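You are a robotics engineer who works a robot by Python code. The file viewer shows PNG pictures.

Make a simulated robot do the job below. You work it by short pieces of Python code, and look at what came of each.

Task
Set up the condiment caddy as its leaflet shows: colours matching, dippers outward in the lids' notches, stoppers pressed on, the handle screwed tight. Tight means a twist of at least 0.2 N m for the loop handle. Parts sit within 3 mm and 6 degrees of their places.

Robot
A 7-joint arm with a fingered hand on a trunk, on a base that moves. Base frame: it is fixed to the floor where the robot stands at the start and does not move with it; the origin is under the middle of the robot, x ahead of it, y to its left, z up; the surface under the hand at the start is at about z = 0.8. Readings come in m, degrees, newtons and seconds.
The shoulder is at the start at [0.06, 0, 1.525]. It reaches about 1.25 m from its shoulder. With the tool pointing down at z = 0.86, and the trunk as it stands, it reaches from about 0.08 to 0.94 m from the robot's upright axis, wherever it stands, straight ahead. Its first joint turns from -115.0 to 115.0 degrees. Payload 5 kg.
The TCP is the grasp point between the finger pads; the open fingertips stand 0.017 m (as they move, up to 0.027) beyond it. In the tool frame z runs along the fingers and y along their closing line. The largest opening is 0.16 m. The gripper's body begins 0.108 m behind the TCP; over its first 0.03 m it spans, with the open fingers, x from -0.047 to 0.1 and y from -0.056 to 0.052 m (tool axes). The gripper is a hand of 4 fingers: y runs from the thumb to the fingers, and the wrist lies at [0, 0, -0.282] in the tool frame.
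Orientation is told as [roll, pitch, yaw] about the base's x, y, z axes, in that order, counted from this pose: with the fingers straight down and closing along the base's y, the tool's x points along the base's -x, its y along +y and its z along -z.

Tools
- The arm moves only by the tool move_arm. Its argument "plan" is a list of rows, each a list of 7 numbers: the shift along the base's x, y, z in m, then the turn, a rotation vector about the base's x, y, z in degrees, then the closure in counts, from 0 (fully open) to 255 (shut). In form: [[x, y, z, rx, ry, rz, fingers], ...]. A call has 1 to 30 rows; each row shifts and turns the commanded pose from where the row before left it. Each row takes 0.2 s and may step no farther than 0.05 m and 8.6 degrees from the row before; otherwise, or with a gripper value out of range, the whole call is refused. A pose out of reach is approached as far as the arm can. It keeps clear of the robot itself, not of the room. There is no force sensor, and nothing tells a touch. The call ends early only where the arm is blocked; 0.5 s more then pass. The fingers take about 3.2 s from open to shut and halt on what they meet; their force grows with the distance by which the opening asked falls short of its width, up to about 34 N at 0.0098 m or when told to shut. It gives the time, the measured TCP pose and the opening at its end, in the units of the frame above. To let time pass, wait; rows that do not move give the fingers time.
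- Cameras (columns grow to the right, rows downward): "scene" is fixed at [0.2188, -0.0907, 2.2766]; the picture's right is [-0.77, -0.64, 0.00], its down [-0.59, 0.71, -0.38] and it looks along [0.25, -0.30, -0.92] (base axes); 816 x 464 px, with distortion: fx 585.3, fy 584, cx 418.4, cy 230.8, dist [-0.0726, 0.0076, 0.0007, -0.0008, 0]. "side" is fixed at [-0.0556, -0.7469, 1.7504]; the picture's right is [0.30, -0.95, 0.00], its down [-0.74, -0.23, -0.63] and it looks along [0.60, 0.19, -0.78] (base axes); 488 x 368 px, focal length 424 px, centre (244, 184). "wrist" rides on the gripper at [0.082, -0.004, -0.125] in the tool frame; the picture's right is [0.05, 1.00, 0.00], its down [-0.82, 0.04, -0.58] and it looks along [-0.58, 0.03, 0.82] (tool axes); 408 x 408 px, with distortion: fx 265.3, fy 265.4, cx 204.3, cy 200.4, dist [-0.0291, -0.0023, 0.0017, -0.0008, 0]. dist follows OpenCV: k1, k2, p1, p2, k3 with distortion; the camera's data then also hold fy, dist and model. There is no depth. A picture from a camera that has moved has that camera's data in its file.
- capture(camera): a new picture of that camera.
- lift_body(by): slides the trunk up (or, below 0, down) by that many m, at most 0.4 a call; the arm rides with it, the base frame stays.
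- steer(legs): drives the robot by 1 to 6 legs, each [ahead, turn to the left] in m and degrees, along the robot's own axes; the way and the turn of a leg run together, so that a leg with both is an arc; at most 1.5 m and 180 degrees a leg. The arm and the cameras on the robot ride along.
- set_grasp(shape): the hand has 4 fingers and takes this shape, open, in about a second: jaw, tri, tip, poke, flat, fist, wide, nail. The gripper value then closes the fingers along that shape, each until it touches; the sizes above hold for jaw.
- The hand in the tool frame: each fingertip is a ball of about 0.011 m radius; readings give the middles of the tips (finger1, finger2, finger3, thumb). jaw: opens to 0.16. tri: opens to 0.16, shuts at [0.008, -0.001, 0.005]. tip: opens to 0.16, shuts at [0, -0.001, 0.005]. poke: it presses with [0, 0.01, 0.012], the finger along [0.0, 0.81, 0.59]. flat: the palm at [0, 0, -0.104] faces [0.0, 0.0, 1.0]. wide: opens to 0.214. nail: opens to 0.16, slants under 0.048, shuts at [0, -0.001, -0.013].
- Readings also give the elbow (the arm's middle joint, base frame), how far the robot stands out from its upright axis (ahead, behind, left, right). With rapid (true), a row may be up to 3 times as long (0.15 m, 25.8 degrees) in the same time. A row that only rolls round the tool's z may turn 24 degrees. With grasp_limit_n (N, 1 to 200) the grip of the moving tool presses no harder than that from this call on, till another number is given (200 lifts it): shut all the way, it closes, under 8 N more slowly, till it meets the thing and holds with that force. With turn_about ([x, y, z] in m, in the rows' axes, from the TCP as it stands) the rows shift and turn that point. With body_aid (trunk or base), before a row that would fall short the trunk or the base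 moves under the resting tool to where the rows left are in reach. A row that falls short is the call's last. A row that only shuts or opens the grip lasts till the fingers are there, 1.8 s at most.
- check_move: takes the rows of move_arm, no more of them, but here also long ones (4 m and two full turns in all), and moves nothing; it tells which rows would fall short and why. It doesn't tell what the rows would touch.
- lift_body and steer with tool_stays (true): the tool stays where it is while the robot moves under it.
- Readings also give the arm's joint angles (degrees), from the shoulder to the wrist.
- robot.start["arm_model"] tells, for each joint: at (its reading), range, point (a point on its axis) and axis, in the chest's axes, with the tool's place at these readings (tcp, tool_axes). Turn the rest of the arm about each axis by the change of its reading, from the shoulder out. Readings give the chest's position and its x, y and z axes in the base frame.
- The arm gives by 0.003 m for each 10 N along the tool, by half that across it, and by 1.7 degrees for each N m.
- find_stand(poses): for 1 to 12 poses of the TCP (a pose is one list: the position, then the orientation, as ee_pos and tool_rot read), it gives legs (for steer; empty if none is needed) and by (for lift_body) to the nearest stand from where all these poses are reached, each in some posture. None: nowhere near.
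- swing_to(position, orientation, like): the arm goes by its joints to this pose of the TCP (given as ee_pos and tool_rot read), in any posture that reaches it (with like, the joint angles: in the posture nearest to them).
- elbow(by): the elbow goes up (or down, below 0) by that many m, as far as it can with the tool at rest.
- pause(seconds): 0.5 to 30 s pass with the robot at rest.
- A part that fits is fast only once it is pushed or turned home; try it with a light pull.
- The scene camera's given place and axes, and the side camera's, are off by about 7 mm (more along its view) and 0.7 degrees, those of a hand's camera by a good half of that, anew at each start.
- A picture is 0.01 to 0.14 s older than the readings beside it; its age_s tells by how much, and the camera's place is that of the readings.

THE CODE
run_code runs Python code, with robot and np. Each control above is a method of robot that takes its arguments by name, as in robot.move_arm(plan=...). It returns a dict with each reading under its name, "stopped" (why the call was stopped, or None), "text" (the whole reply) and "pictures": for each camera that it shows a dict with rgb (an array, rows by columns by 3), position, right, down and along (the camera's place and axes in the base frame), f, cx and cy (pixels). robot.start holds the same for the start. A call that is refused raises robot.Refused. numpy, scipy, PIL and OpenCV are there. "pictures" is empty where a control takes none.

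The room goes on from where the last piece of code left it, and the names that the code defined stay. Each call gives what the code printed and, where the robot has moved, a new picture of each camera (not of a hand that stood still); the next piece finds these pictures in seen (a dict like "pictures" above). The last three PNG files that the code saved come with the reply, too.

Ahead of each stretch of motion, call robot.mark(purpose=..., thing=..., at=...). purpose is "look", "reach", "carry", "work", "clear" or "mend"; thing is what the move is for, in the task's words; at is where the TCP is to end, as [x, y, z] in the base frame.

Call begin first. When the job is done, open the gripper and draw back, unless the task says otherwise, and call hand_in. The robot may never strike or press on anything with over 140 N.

Request:
begin()

```text
The code runs in /workdir/runs/start0.
time_s: 0.0
ee_pos: [0.6104, -0.0508, 1.1342]
tool_rot: [-0.2, 0.0, 0.0]
grip_width: 0.16
shape: jaw
fingertips: [[0.03, 0.0902, 0.0078], [0.0003, 0.0901, 0.0065], [-0.0308, 0.0903, 0.0068], [-0.001, -0.0923, 0.004]]
joint angles: [-6.0, 46.0, -13.4, 118.9, 31.7, 18.5, -123.8]
elbow: [0.447, 0.0324, 1.8408]
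trunk travel left (down, up): [-0.88, 0.11]
robot x, y, heading: [0.0001, 0.0047, -0.0]
stands out: [0.677, 0.31, 0.35, 0.35]
chest position: [0.0012, -0.0001, 1.5247]
chest axes: [[1.0, 0.0, -0.0001], [0.0, 1.0, -0.0001], [0.0001, 0.0001, 1.0]]
at 0 s; pictures: scene, wrist, side
```

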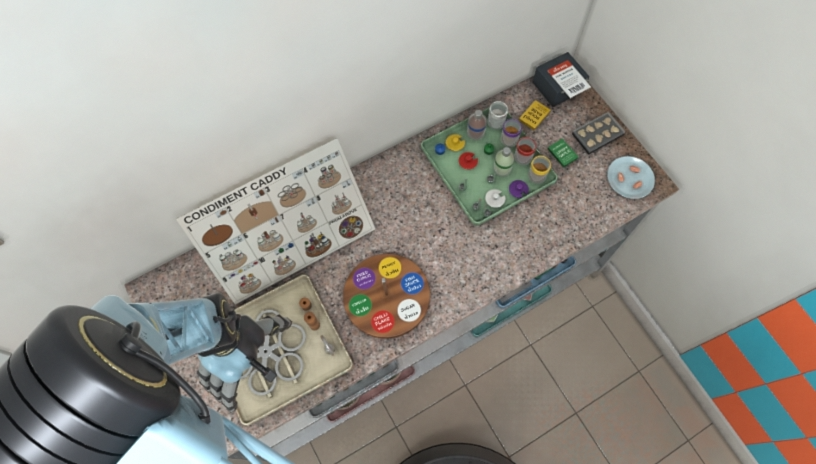

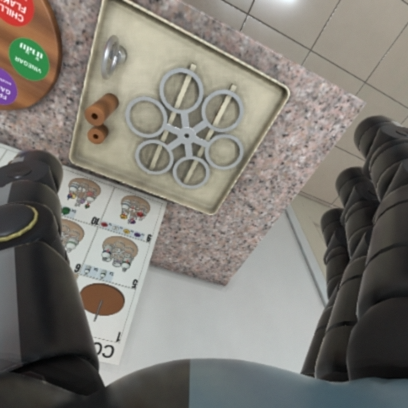

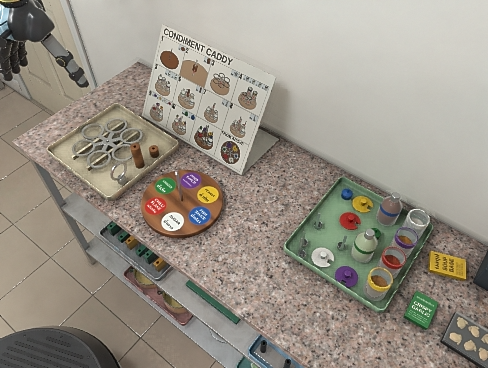

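```python
from PIL import Image
import cv2, os
print(robot.start.keys())
P=robot.start['pictures']
for k,v in P.items():
    print(k,{a:(b if a!='rgb' else b.shape) for a,b in v.items()})
def crop(img,box,s,name):
    im=Image.fromarray(img).crop(box)
    im=im.resize((int(im.width*s),int(im.height*s)),Image.LANCZOS)
    im.save(name)
crop(P['scene']['rgb'],(170,130,390,310),5,'a.png')
crop(P['side']['rgb'],(135,15,290,180),6,'b.png')
crop(P['scene']['rgb'],(410,85,580,235),6,'c.png')
print(robot.start['arm_model'])
print(robot.start['text'])
```

```text
dict_keys(['stopped', 'text', 'time_s', 'ee_pos', 'tool_rot', 'grip_width', 'shape', 'fingertips', 'joint angles', 'elbow', 'trunk travel left (down, up)', 'robot x, y, heading', 'stands out', 'chest position', 'chest axes', 'pictures', 'arm_model'])
scene {'position': array([ 0.2188, -0.0907,  2.2766]), 'right': array([-0.7698, -0.6383,  0.    ]), 'down': array([-0.5893,  0.7107, -0.3841]), 'along': array([ 0.2452, -0.2957, -0.9233]), 'f': 585.3, 'cx': 418.4, 'cy': 230.8, 'fy': 584.0, 'dist': array([-0.0726,  0.0076,  0.0007, -0.0008,  0.    ]), 'model': 'radial', 'age_s': 0.069, 'rgb': (464, 816, 3)}
wrist {'position': array([ 0.5286, -0.0548,  1.2584]), 'right': array([-0.0527,  0.9986, -0.0011]), 'down': array([0.8154, 0.0437, 0.5772]), 'along': array([ 0.5765,  0.0295, -0.8166]), 'f': 265.3, 'cx': 204.3, 'cy': 200.4, 'fy': 265.4, 'dist': array([-0.0291, -0.0023,  0.0017, -0.0008,  0.    ]), 'model': 'radial', 'age_s': 0.038, 'rgb': (408, 408, 3)}
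side {'position': array([-0.0556, -0.7469,  1.7504]), 'right': array([ 0.3007, -0.9537,  0.    ]), 'down': array([-0.7432, -0.2344, -0.6267]), 'along': array([ 0.5976,  0.1885, -0.7793]), 'f': 423.9, 'cx': 244.0, 'cy': 184.0, 'age_s': 0.066, 'rgb': (368, 488, 3)}
{'at': [-5.99, 45.97, -13.41, 118.94, 31.68, 18.5, -123.75], 'range': [[-112.0, 112.0], [-18.0, 155.0], [-147.0, 147.0], [2.0, 147.0], [-164.0, 164.0], [-115.0, 115.0], [-172.0, 172.0]], 'point': [[0.0599, -0.0001, -0.0999], [0.0599, -0.0001, 0.0001], [0.1669, 0.0111, 0.1042], [0.4469, 0.0304, 0.3169], [0.5274, 0.0039, 0.1887], [0.61, -0.0514, -0.1084], [0.61, -0.0514, -0.1784]], 'axis': [[0.0001, 0.0001, -1.0], [-0.1043, 0.9945, 0.0001], [0.715, 0.0749, 0.6951], [0.0589, 0.9842, -0.1667], [0.2638, -0.1764, -0.9483], [0.5557, 0.8314, -0.0001], [0.0, -0.0001, -1.0]], 'slides': [False, False, False, False, False, False, False], 'tcp': [0.61, -0.0514, -0.3902], 'tool_axes': [[-1.0, 0.0001, 0.0], [0.0001, 1.0, -0.0001], [0.0, -0.0001, -1.0]]}
time_s: 0.0
ee_pos: [0.6104, -0.0508, 1.1342]
tool_rot: [-0.2, 0.0, 0.0]
grip_width: 0.16
shape: jaw
fingertips: [[0.03, 0.0902, 0.0078], [0.0003, 0.0901, 0.0065], [-0.0308, 0.0903, 0.0068], [-0.001, -0.0923, 0.004]]
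joint angles: [-6.0, 46.0, -13.4, 118.9, 31.7, 18.5, -123.8]
elbow: [0.447, 0.0324, 1.8408]
trunk travel left (down, up): [-0.88, 0.11]
robot x, y, heading: [0.0001, 0.0047, -0.0]
stands out: [0.677, 0.31, 0.35, 0.35]
chest position: [0.0012, -0.0001, 1.5247]
chest axes: [[1.0, 0.0, -0.0001], [0.0, 1.0, -0.0001], [0.0001, 0.0001, 1.0]]
at 0 s; pictures: a.png, b.png, c.png
```

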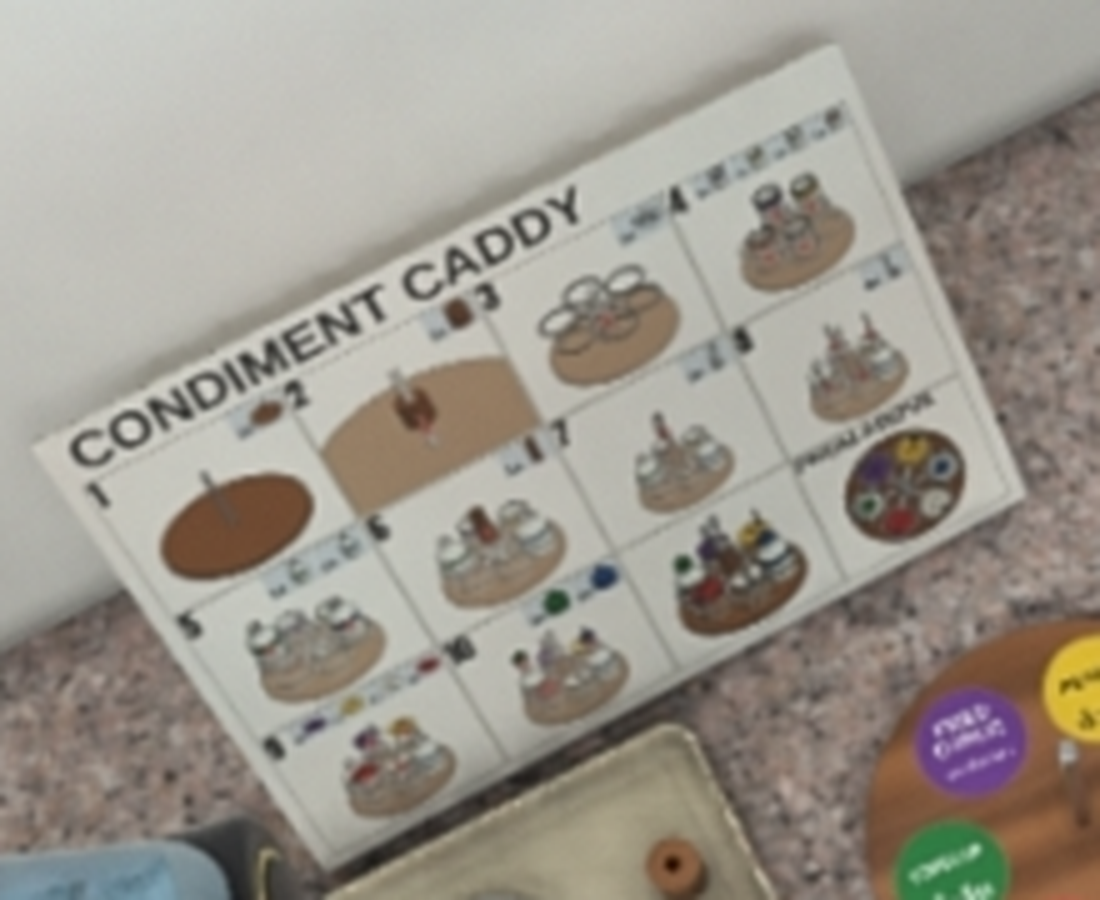

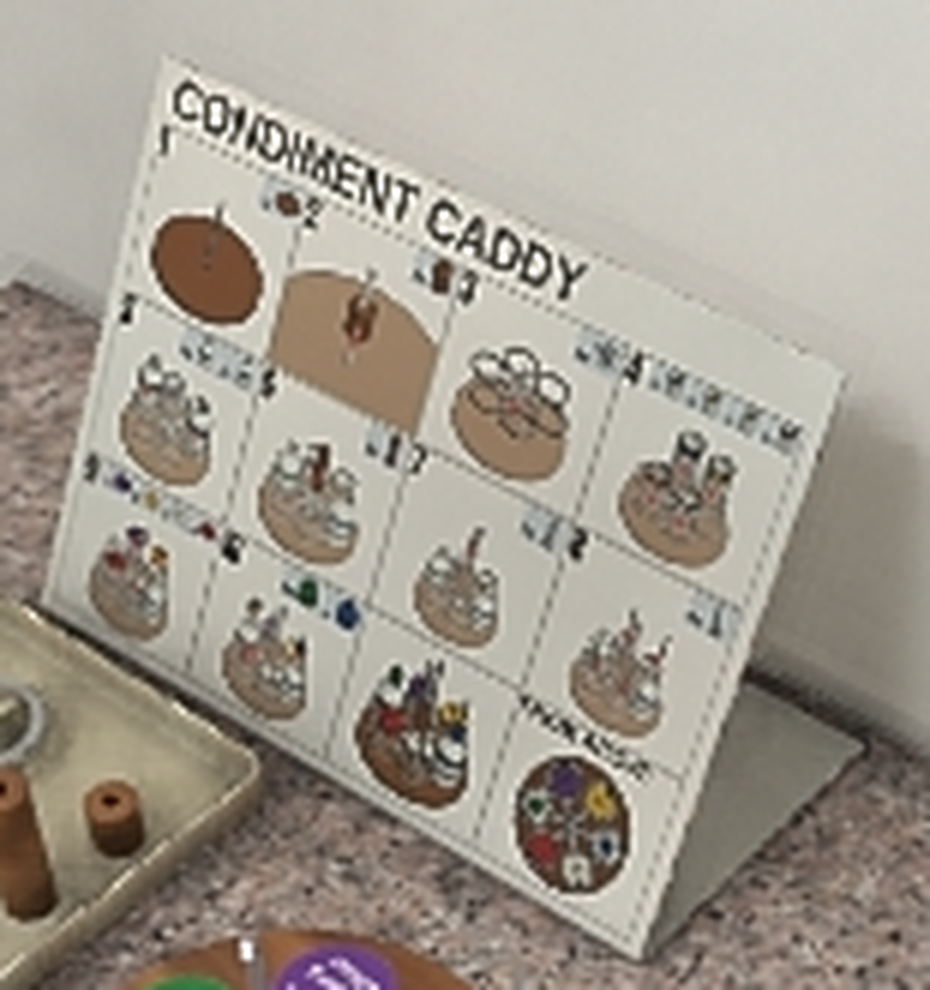

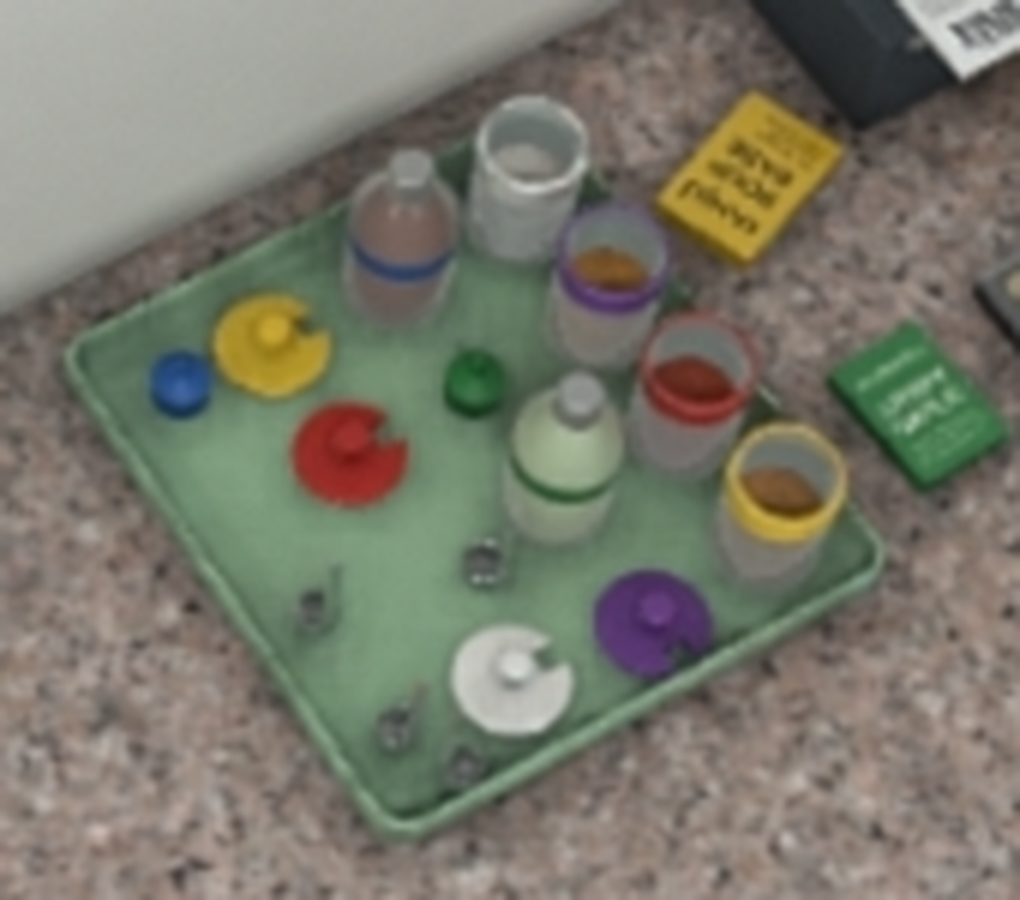

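```python
crop(P['side']['rgb'],(40,95,235,245),6,'a.png')
crop(P['side']['rgb'],(275,170,445,320),7,'b.png')
crop(P['wrist']['rgb'],(50,0,300,220),5,'c.png')
```

```text
at 0 s; pictures: a.png, b.png, c.png
```

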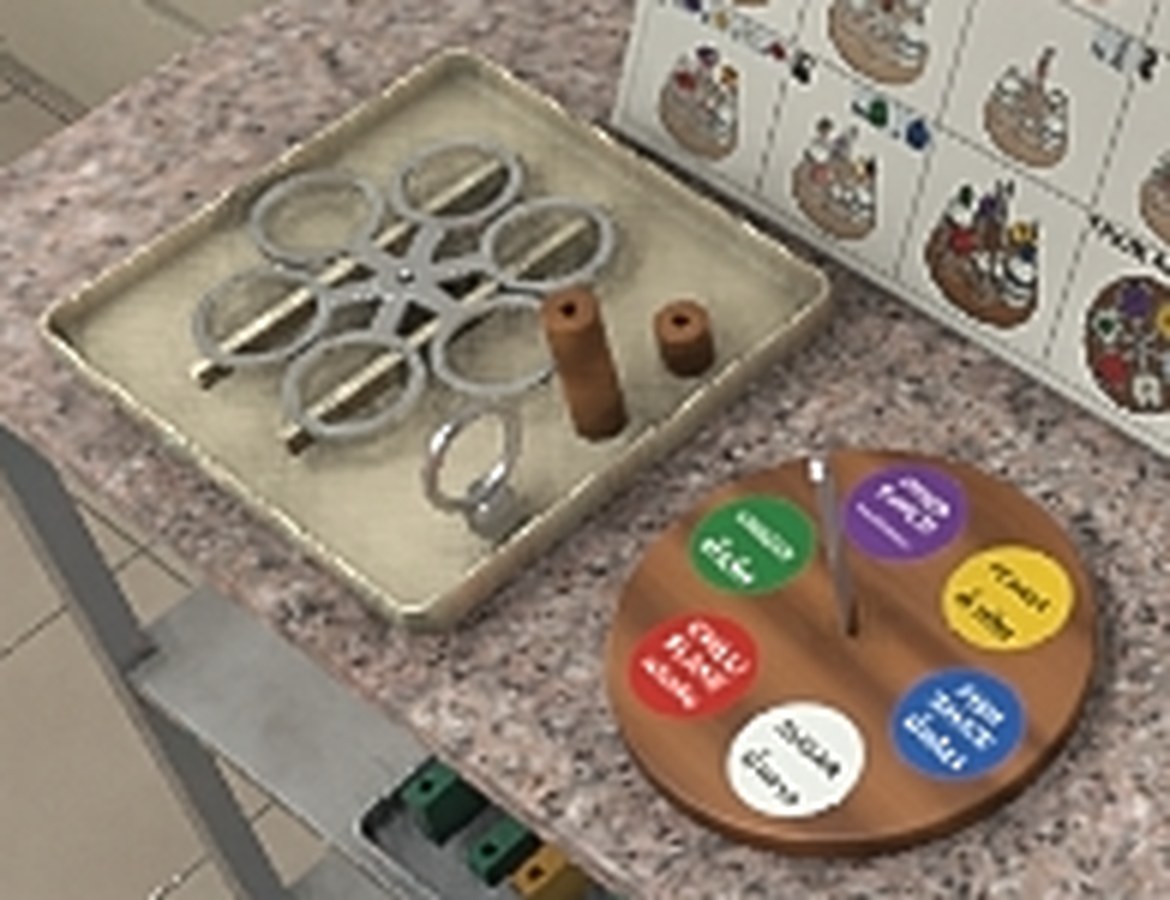

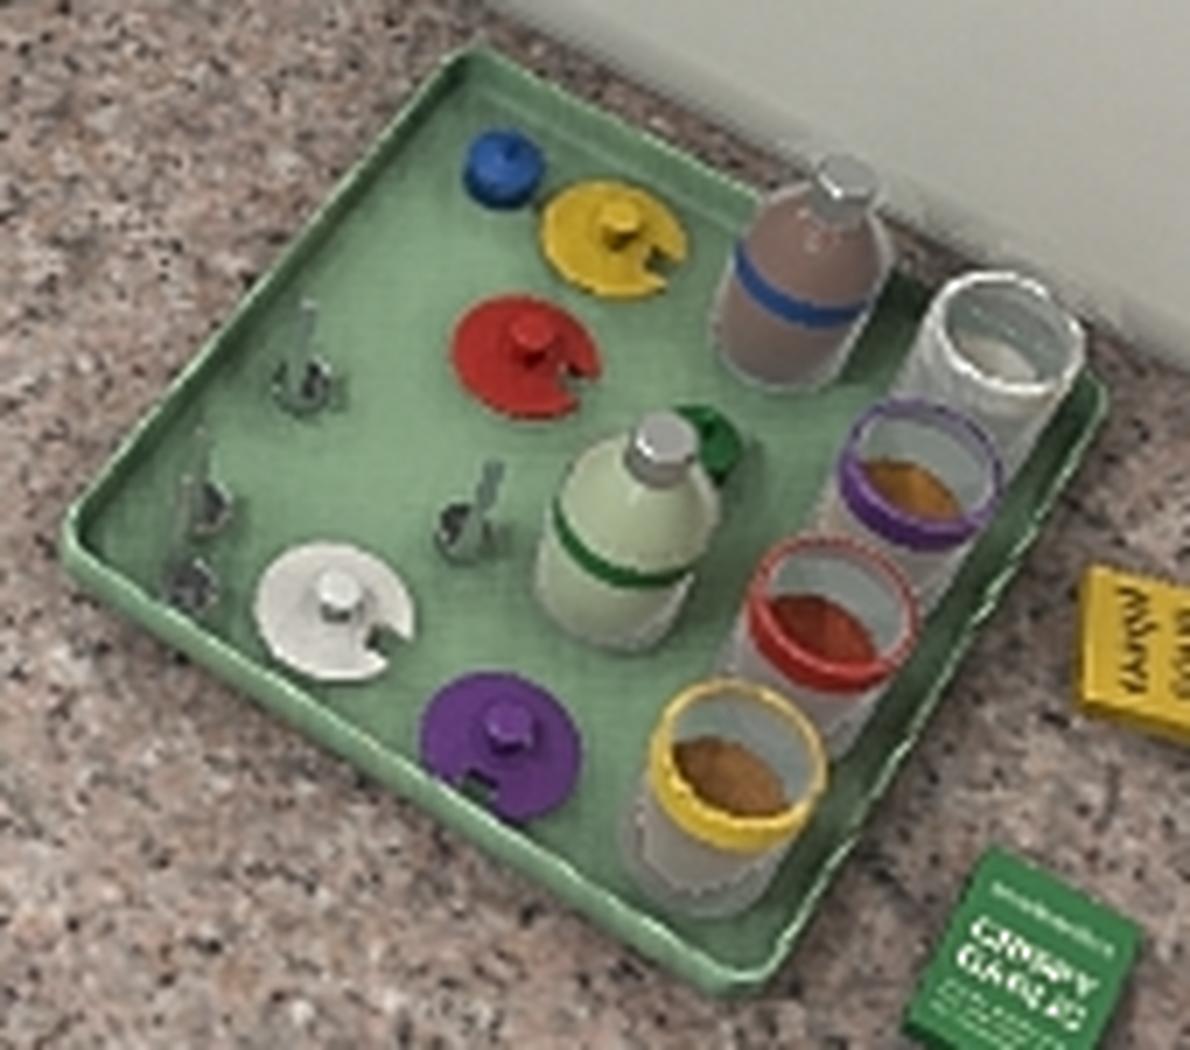

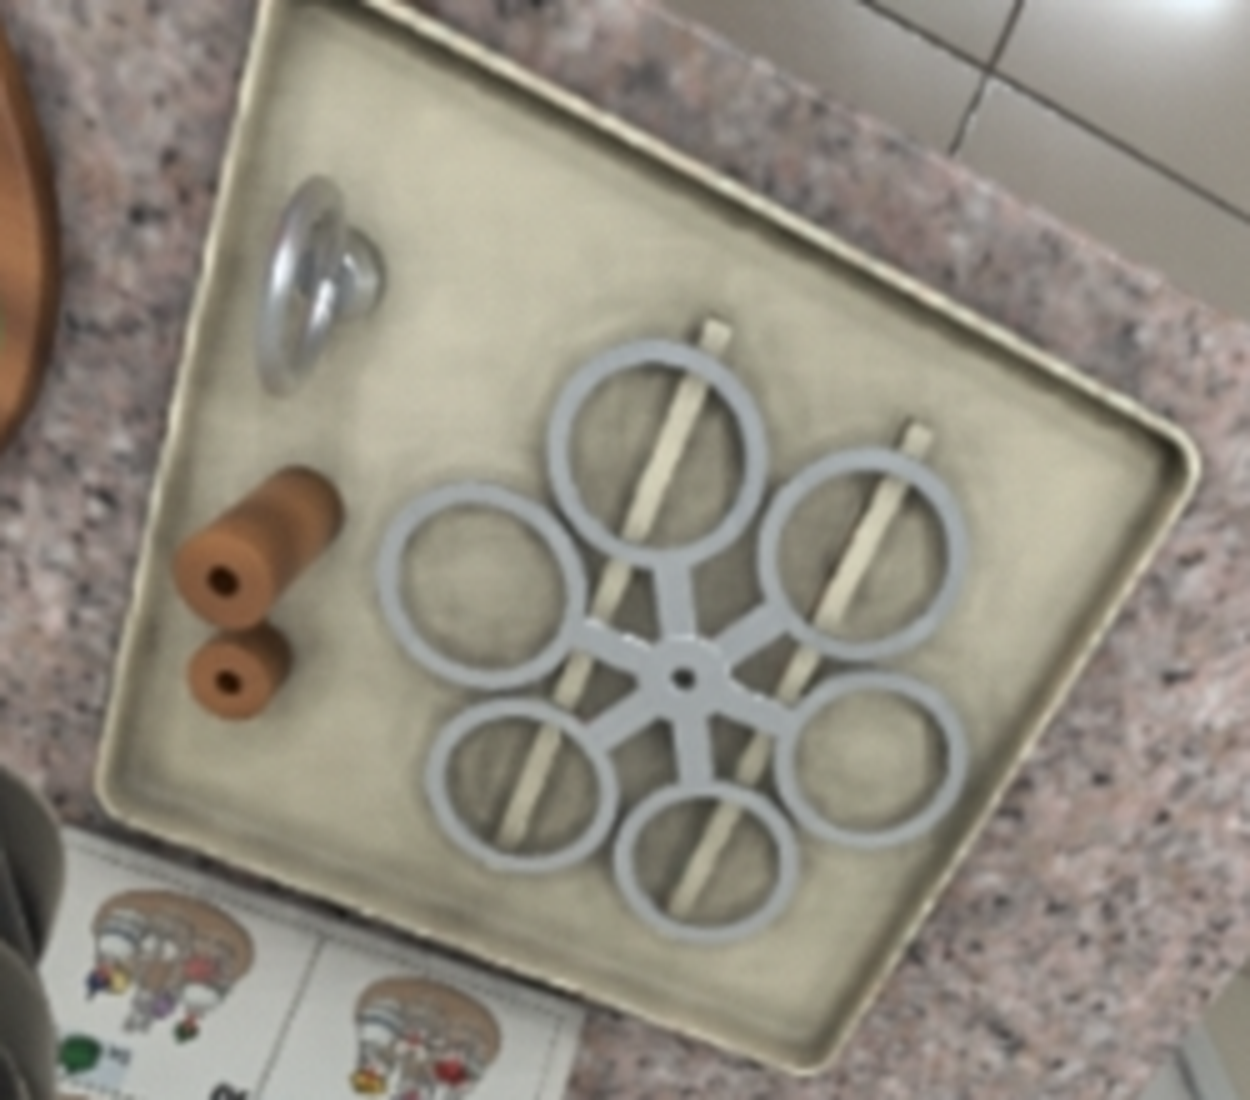

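```python
crop(P['scene']['rgb'],(225,240,445,430),5,'a.png')
im=Image.fromarray(P['wrist']['rgb']).crop((40,160,180,370)).rotate(180).resize((840,1260),Image.LANCZOS); im.save('b.png')
```

```text
at 0 s; pictures: a.png, b.png
```

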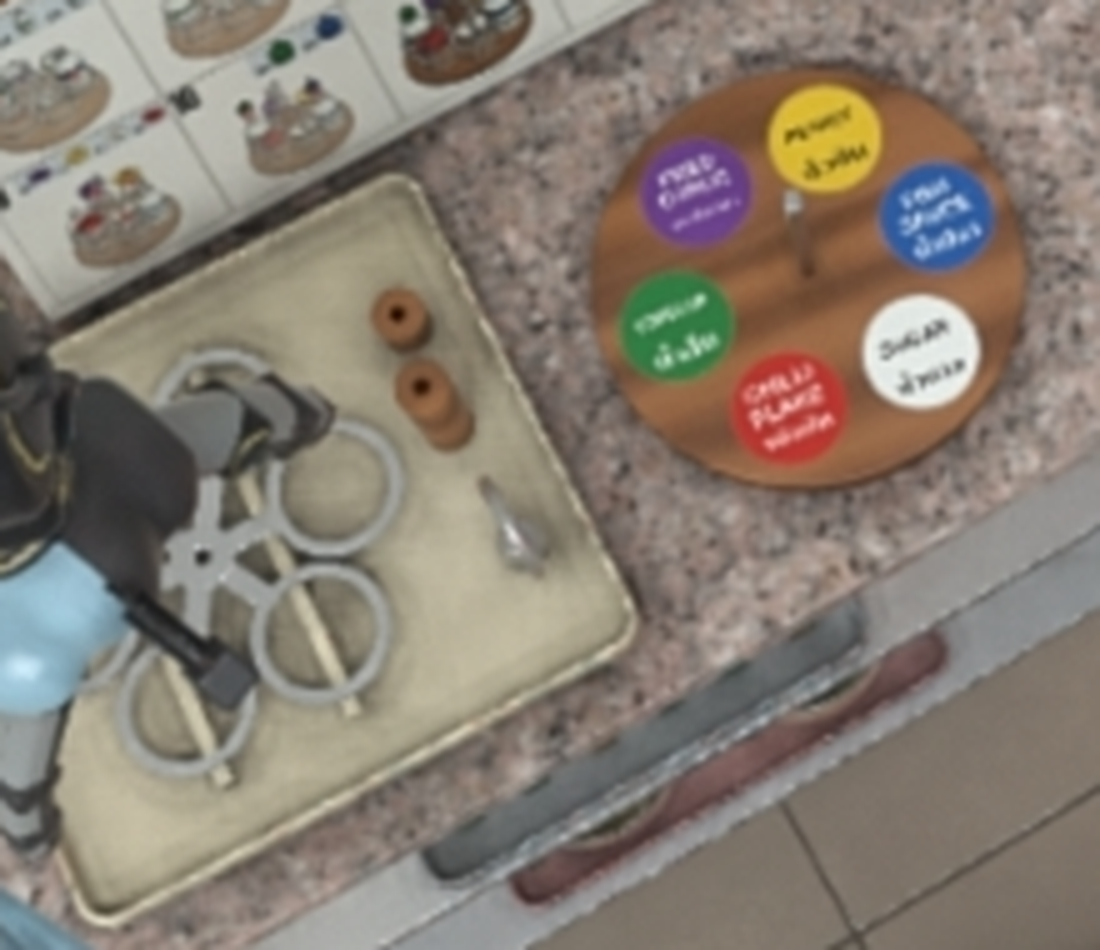

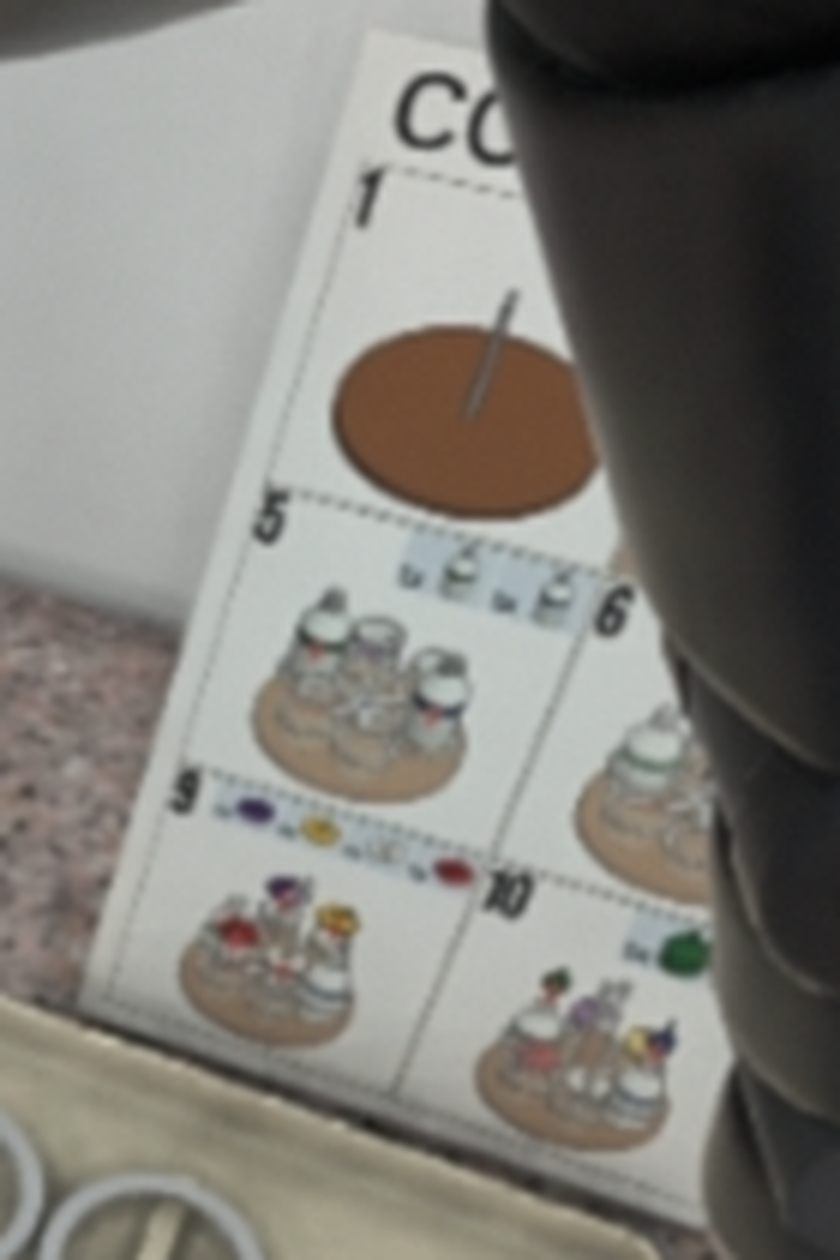

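```python
from scipy.spatial.transform import Rotation as Rot
from scipy.optimize import least_squares
np.set_printoptions(precision=4,suppress=True,linewidth=150)
def camR(c): 
    R=np.array([c['right'],c['down'],c['along']]); u,s,vt=np.linalg.svd(R); return u@vt
def proj(c,X):
    X=np.atleast_2d(np.array(X,float)); p=(X-c['position'])@camR(c).T
    x=p[:,0]/p[:,2]; y=p[:,1]/p[:,2]
    d=c.get('dist',np.zeros(5)); r2=x*x+y*y
    k=1+d[0]*r2+d[1]*r2*r2+d[4]*r2**3
    xd=x*k+2*d[2]*x*y+d[3]*(r2+2*x*x); yd=y*k+d[2]*(r2+2*y*y)+2*d[3]*x*y
    return np.stack([c['f']*xd+c['cx'],c.get('fy',c['f'])*yd+c['cy']],1)
def ray(c,uv):
    uv=np.atleast_2d(np.array(uv,float))
    xd=(uv[:,0]-c['cx'])/c['f']; yd=(uv[:,1]-c['cy'])/c.get('fy',c['f'])
    d=c.get('dist',np.zeros(5)); x=xd.copy(); y=yd.copy()
    for i in range(20):
        r2=x*x+y*y; k=1+d[0]*r2+d[1]*r2*r2+d[4]*r2**3
        x=(xd-(2*d[2]*x*y+d[3]*(r2+2*x*x)))/k; y=(yd-(d[2]*(r2+2*y*y)+2*d[3]*x*y))/k
    v=np.stack([x,y,np.ones_like(x)],1)@camR(c)
    return v/np.linalg.norm(v,axis=1,keepdims=True)
def onz(c,uv,z):
    v=ray(c,uv); t=(z-c['position'][2])/v[:,2]
    return (c['position']+v*t[:,None]).squeeze()
def tri(obs):
    A=np.zeros((3,3)); b=np.zeros(3)
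    for c,uv in obs:
        v=ray(c,uv)[0]; M=np.eye(3)-np.outer(v,v); A+=M; b+=M@c['position']
    X=np.linalg.solve(A,b)
    return X,[ (proj(c,X)[0]-uv).round(1) for c,uv in obs]
# pixel convention: continuous coords with the pixel's corner at integer
def cp(x0,y0,s): return lambda u,v:np.array([x0+u/s,y0+v/s])
S,D,W=P['scene'],P['side'],P['wrist']
s1=cp(225,240,5); d1=cp(40,95,6); w1=cp(50,0,5); s2=cp(410,85,6); d2=cp(275,170,7)
pts={'rodtop':[(S,s1(793,200)),(D,d1(817,466))],
'rodbase':[(S,s1(808,272)),(D,d1(851,630))],
'short':[(S,s1(398,314)),(D,d1(681,320)),(W,w1(229,682))],
'long':[(S,s1(422,386)),(D,d1(567,309)),(W,w1(223,579))],
'hub':[(S,s1(203,556)),(D,d1(406,275)),(W,w1(684,678))],
'green':[(S,s1(677,325)),(D,d1(752,545))],
'purple':[(S,s1(696,192)),(D,d1(905,513))],
'yellow':[(S,s1(825,138)),(D,d1(1007,597))],
'blue':[(S,s1(937,216)),(D,d1(957,724))],
'white':[(S,s1(921,352)),(D,d1(796,759))],
'red':[(S,s1(789,408)),(D,d1(693,665))],
'jw':[(S,s2(532,143)),(D,d2(1008,332))],
'jp':[(S,s2(612,247)),(D,d2(922,461))],
'jr':[(S,s2(698,360)),(D,d2(836,602))],
'jy':[(S,s2(786,472)),(D,d2(740,750))],
'bb':[(S,s2(412,166)),(D,d2(848,178))],
'bg':[(S,s2(580,393)),(D,d2(665,440))],
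'ly':[(S,s2(274,328)),(D,d2(621,215))],
'lr':[(S,s2(352,436)),(D,d2(533,329))],
'lw':[(S,s2(516,663)),(D,d2(340,591))],
'lp':[(S,s2(657,605)),(D,d2(510,718))],
'sb':[(S,s2(181,378)),(D,d2(505,163))],
}
for k,o in pts.items(): print(k,*tri(o))
r=robot.capture(camera='side'); print(r['text']); print(np.abs(r['pictures']['side']['rgb'].astype(int)-D['rgb']).mean())
```

```text
rodtop [ 0.5604 -0.3707  0.9249] [array([-0. , -0.1]), array([-0.1,  0.1])]
rodbase [ 0.5594 -0.3711  0.808 ] [array([-0.2, -0.7]), array([-0.5,  0.4])]
short [ 0.7016 -0.2226  0.8316] [array([ 1.3, -3. ]), array([-0.6, -1.1]), array([ 3.7, -2.9])]
long [ 0.6497 -0.1983  0.8832] [array([ 1.3, -2.6]), array([-0.3, -1.1]), array([ 4.1, -3.1])]
hub [ 0.6966 -0.0696  0.8189] [array([ 0.6, -3.6]), array([-0.2, -0.5]), array([ 4. , -3.4])]
green [ 0.5931 -0.3063  0.8064] [array([-0.1, -0.6]), array([-0.4,  0.3])]
purple [ 0.6343 -0.3672  0.8044] [array([-0.1, -0.7]), array([-0.5,  0.4])]
yellow [ 0.6006 -0.4327  0.8065] [array([-0.1, -0.5]), array([-0.3,  0.3])]
blue [ 0.5266 -0.437   0.8071] [array([-0.1, -0.3]), array([-0.2,  0.2])]
white [ 0.4864 -0.3756  0.8079] [array([-0.2, -0.6]), array([-0.5,  0.4])]
red [ 0.5195 -0.31    0.8078] [array([-0.2, -0.6]), array([-0.5,  0.4])]
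jw [ 0.6617 -0.9892  0.8548] [array([-0. ,  0.2]), array([ 0.2, -0.1])]
jp [ 0.5959 -0.9638  0.8565] [array([-0. ,  0.7]), array([ 0.7, -0.4])]
jr [ 0.5283 -0.9392  0.8576] [array([0. , 0.5]), array([ 0.5, -0.3])]
jy [ 0.461  -0.9136  0.8616] [array([0. , 0.7]), array([ 0.7, -0.5])]
bb [ 0.6865 -0.9207  0.8893] [array([-0. ,  0.3]), array([ 0.3, -0.2])]
bg [ 0.5526 -0.8708  0.8906] [array([0. , 0.4]), array([ 0.3, -0.2])]
ly [ 0.7092 -0.8522  0.8088] [array([-0. , -0.1]), array([-0.1,  0.1])]
lr [ 0.6422 -0.8271  0.8118] [array([-0. , -0.1]), array([-0.1,  0. ])]
lw [ 0.5086 -0.7788  0.8126] [array([0. , 0.4]), array([ 0.3, -0.2])]
lp [ 0.4755 -0.8442  0.8151] [array([0. , 0.3]), array([ 0.3, -0.2])]
sb [ 0.7291 -0.8054  0.7998] [array([0., 0.]), array([ 0., -0.])]
taken
0.8490529965550012
at 0 s; pictures: none, as the robot has not moved
```

```python
import time
for n,uv in {'frontR':(677,188),'front1':(440,322),'front2':(300,410),'backL':(125,285),'backR':(585,62),'leafTL':(176,218),'leafTR':(337,138),'leafBL':(236,304),'leafBR':(375,229)}.items():
    print(n,onz(S,uv,0.79))
a=cp(170,130,5); b=cp(135,15,6)
for n,o in {'TL':[(S,a(33,443)),(D,b(163,55))],'TR':[(S,a(835,43)),(D,b(848,372))],'BR':[(S,a(1025,497)),(D,b(645,957))],'BL':[(S,a(330,868)),(D,b(45,603))]}.items(): print(n,*tri(o))
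for n,o in {'g1':[(S,s2(68,355)),(D,d2(475,45))],'g2':[(S,s2(395,830)),(D,d2(68,530))],'g3':[(S,s2(882,558)),(D,d2(745,985))],
 't1':[(S,s1(398,172)),(D,d1(830,283))],'t2':[(S,s1(636,635)),(D,d1(415,612))],'t3':[(S,s1(98,922)),(D,d1(43,322))]}.items(): print(n,*tri(o))
poses=[[0.70,-0.07,0.83,0,0,-20],[0.70,-0.22,0.83,0,0,-20],[0.56,-0.37,0.95,0,0,0],[0.66,-0.99,0.85,0,0,-20],[0.66,-0.99,1.0,0,0,-20],[0.73,-0.8,0.81,0,0,-20],[0.46,-0.91,0.85,0,0,-20]]
r=robot.find_stand(poses=poses); print(r['text'])
def avgcap(cam,n=8):
    ims=[]
    for i in range(n):
        c=robot.capture(camera=cam)['pictures'][cam]; ims.append(c['rgb'].astype(np.float32))
    c=dict(c); c['rgbf']=np.mean(ims,0); c['rgb']=np.clip(c['rgbf']+.5,0,255).astype(np.uint8); c['sd']=np.std(ims,0).mean(); return c
t=time.time()
S0=avgcap('scene'); D0=avgcap('side'); W0=avgcap('wrist'); print(time.time()-t,S0['sd'],D0['sd'],W0['sd'],W0['position'],W0['along'])
crop(D0['rgb'],(280,195,365,275),12,'a.png'); crop(S0['rgb'],(450,165,520,225),14,'b.png')
```

```text
frontR [ 0.125  -1.1463  0.79  ]
front1 [ 0.4071 -0.4053  0.79  ]
front2 [ 0.5323 -0.0129  0.79  ]
backL [1.1211 0.0597 0.79  ]
backR [ 0.5777 -1.3523  0.79  ]
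leafTL [ 1.1628 -0.1624  0.79  ]
leafTR [ 0.9889 -0.6425  0.79  ]
leafBL [ 0.8498 -0.0993  0.79  ]
leafBR [ 0.7091 -0.4946  0.79  ]
TL [ 0.9981 -0.1516  1.05  ] [array([-0.1, -1.2]), array([-0.7,  0.6])]
TR [ 0.8563 -0.5477  1.0474] [array([-0., -1.]), array([-0.7,  0.6])]
BR [ 0.7121 -0.497   0.7878] [array([-0.2, -1.3]), array([-1. ,  0.8])]
BL [ 0.8534 -0.1024  0.7915] [array([-0.3, -1.5]), array([-1. ,  0.7])]
g1 [ 0.7804 -0.7814  0.8039] [array([-0. , -1.1]), array([-0.9,  0.6])]
g2 [ 0.5026 -0.6784  0.8107] [array([-0.1, -0.5]), array([-0.4,  0.3])]
g3 [ 0.4076 -0.9347  0.8087] [array([0.1, 1. ]), array([ 1. , -0.7])]
t1 [ 0.7622 -0.2741  0.8083] [array([-0.1, -0.8]), array([-0.5,  0.4])]
t2 [ 0.504  -0.1751  0.8111] [array([-0.5, -1.7]), array([-1.3,  1. ])]
t3 [0.6111 0.0951 0.8117] [array([-0.6, -1.9]), array([-1.3,  0.9])]
legs: [[0.0, -90.0], [0.525, 0.0], [0.0, 90.0]]
by: -0.3
14.485167026519775 0.70315653 0.7270211 4.2929006 [ 0.5286 -0.0548  1.2584] [ 0.5765  0.0295 -0.8166]
at 0 s; pictures: scene, wrist, side, a.png, b.png
```

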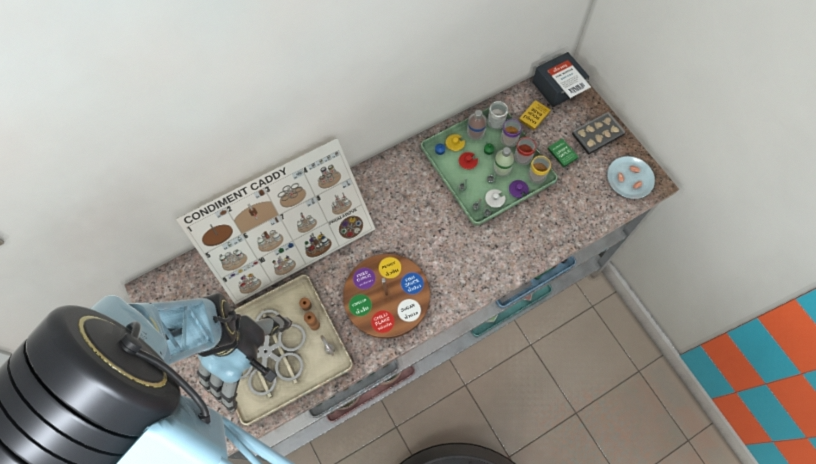

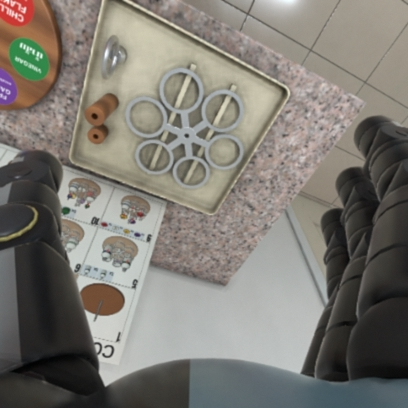

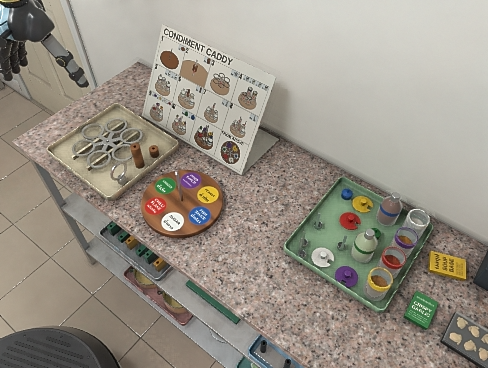

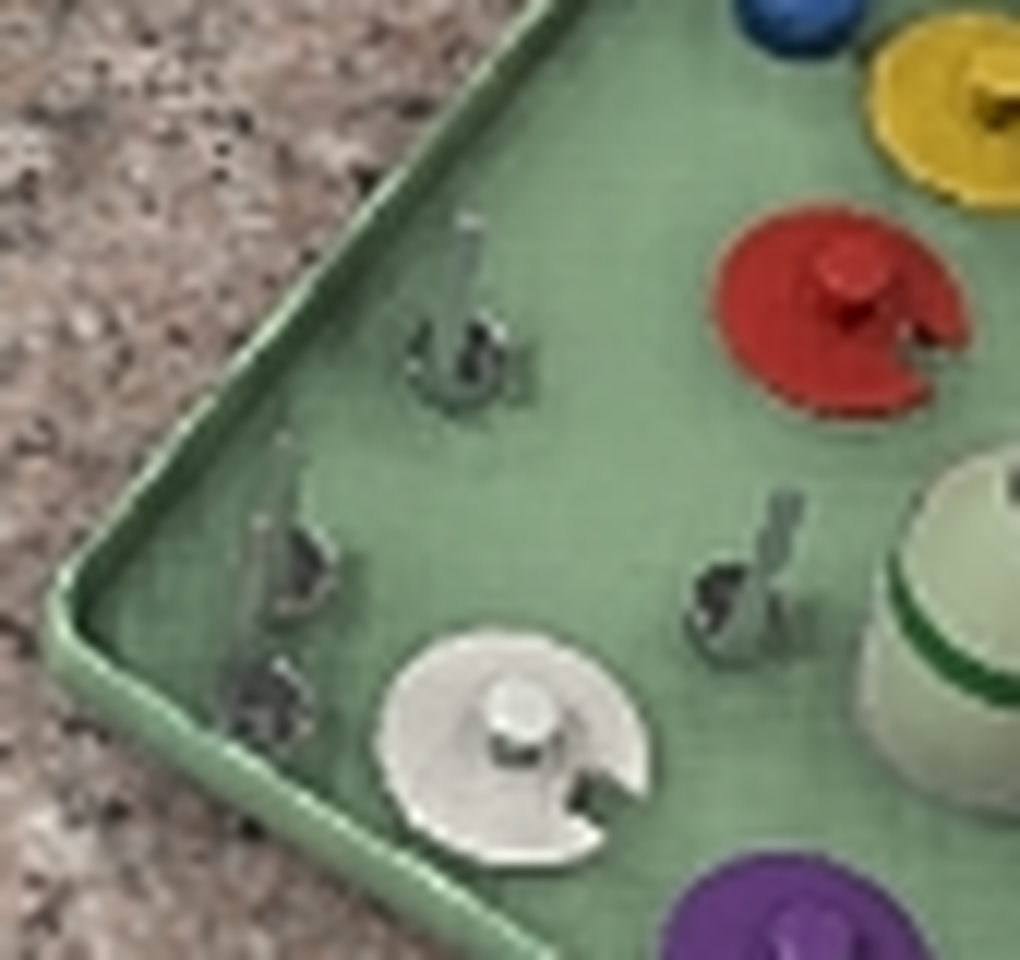

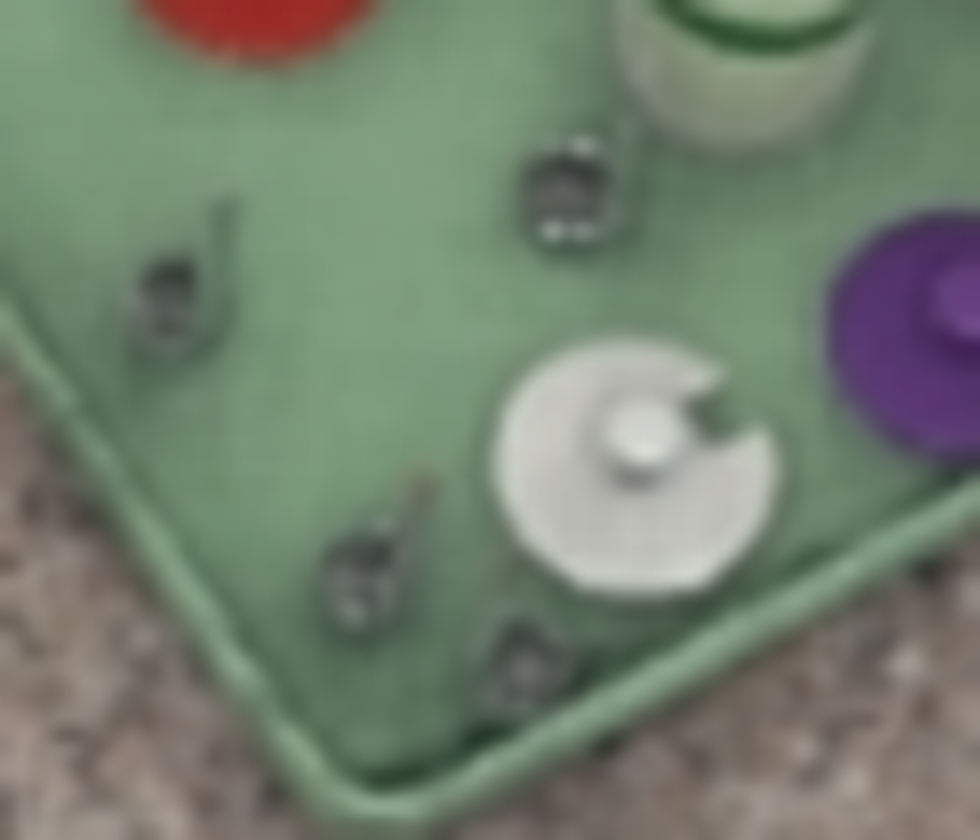

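```python
crop(D0['rgb'],(0,0,110,100),9,'a.png')
crop(S0['rgb'],(400,30,700,280),4,'b.png')
im=Image.fromarray(W0['rgb']).resize((1224,1224),Image.LANCZOS); im.save('c.png')
for uv in [(400,463),(420,450),(460,443),(500,452),(515,463)]: print(onz(S,uv,0.3))
for uv in [(0,340),(40,326),(80,330),(110,348),(125,367)]: print(onz(D,uv,0.3))
```

```text
[ 0.2788 -0.0721  0.3   ]
[ 0.2552 -0.1429  0.3   ]
[ 0.17   -0.2409  0.3   ]
[ 0.054  -0.3004  0.3   ]
[-0.0032 -0.3039  0.3   ]
[0.1613 0.1883 0.3   ]
[0.2434 0.0873 0.3   ]
[ 0.2728 -0.0521  0.3   ]
[ 0.2497 -0.1801  0.3   ]
[ 0.2102 -0.2564  0.3   ]
at 0 s; pictures: a.png, b.png, c.png
```

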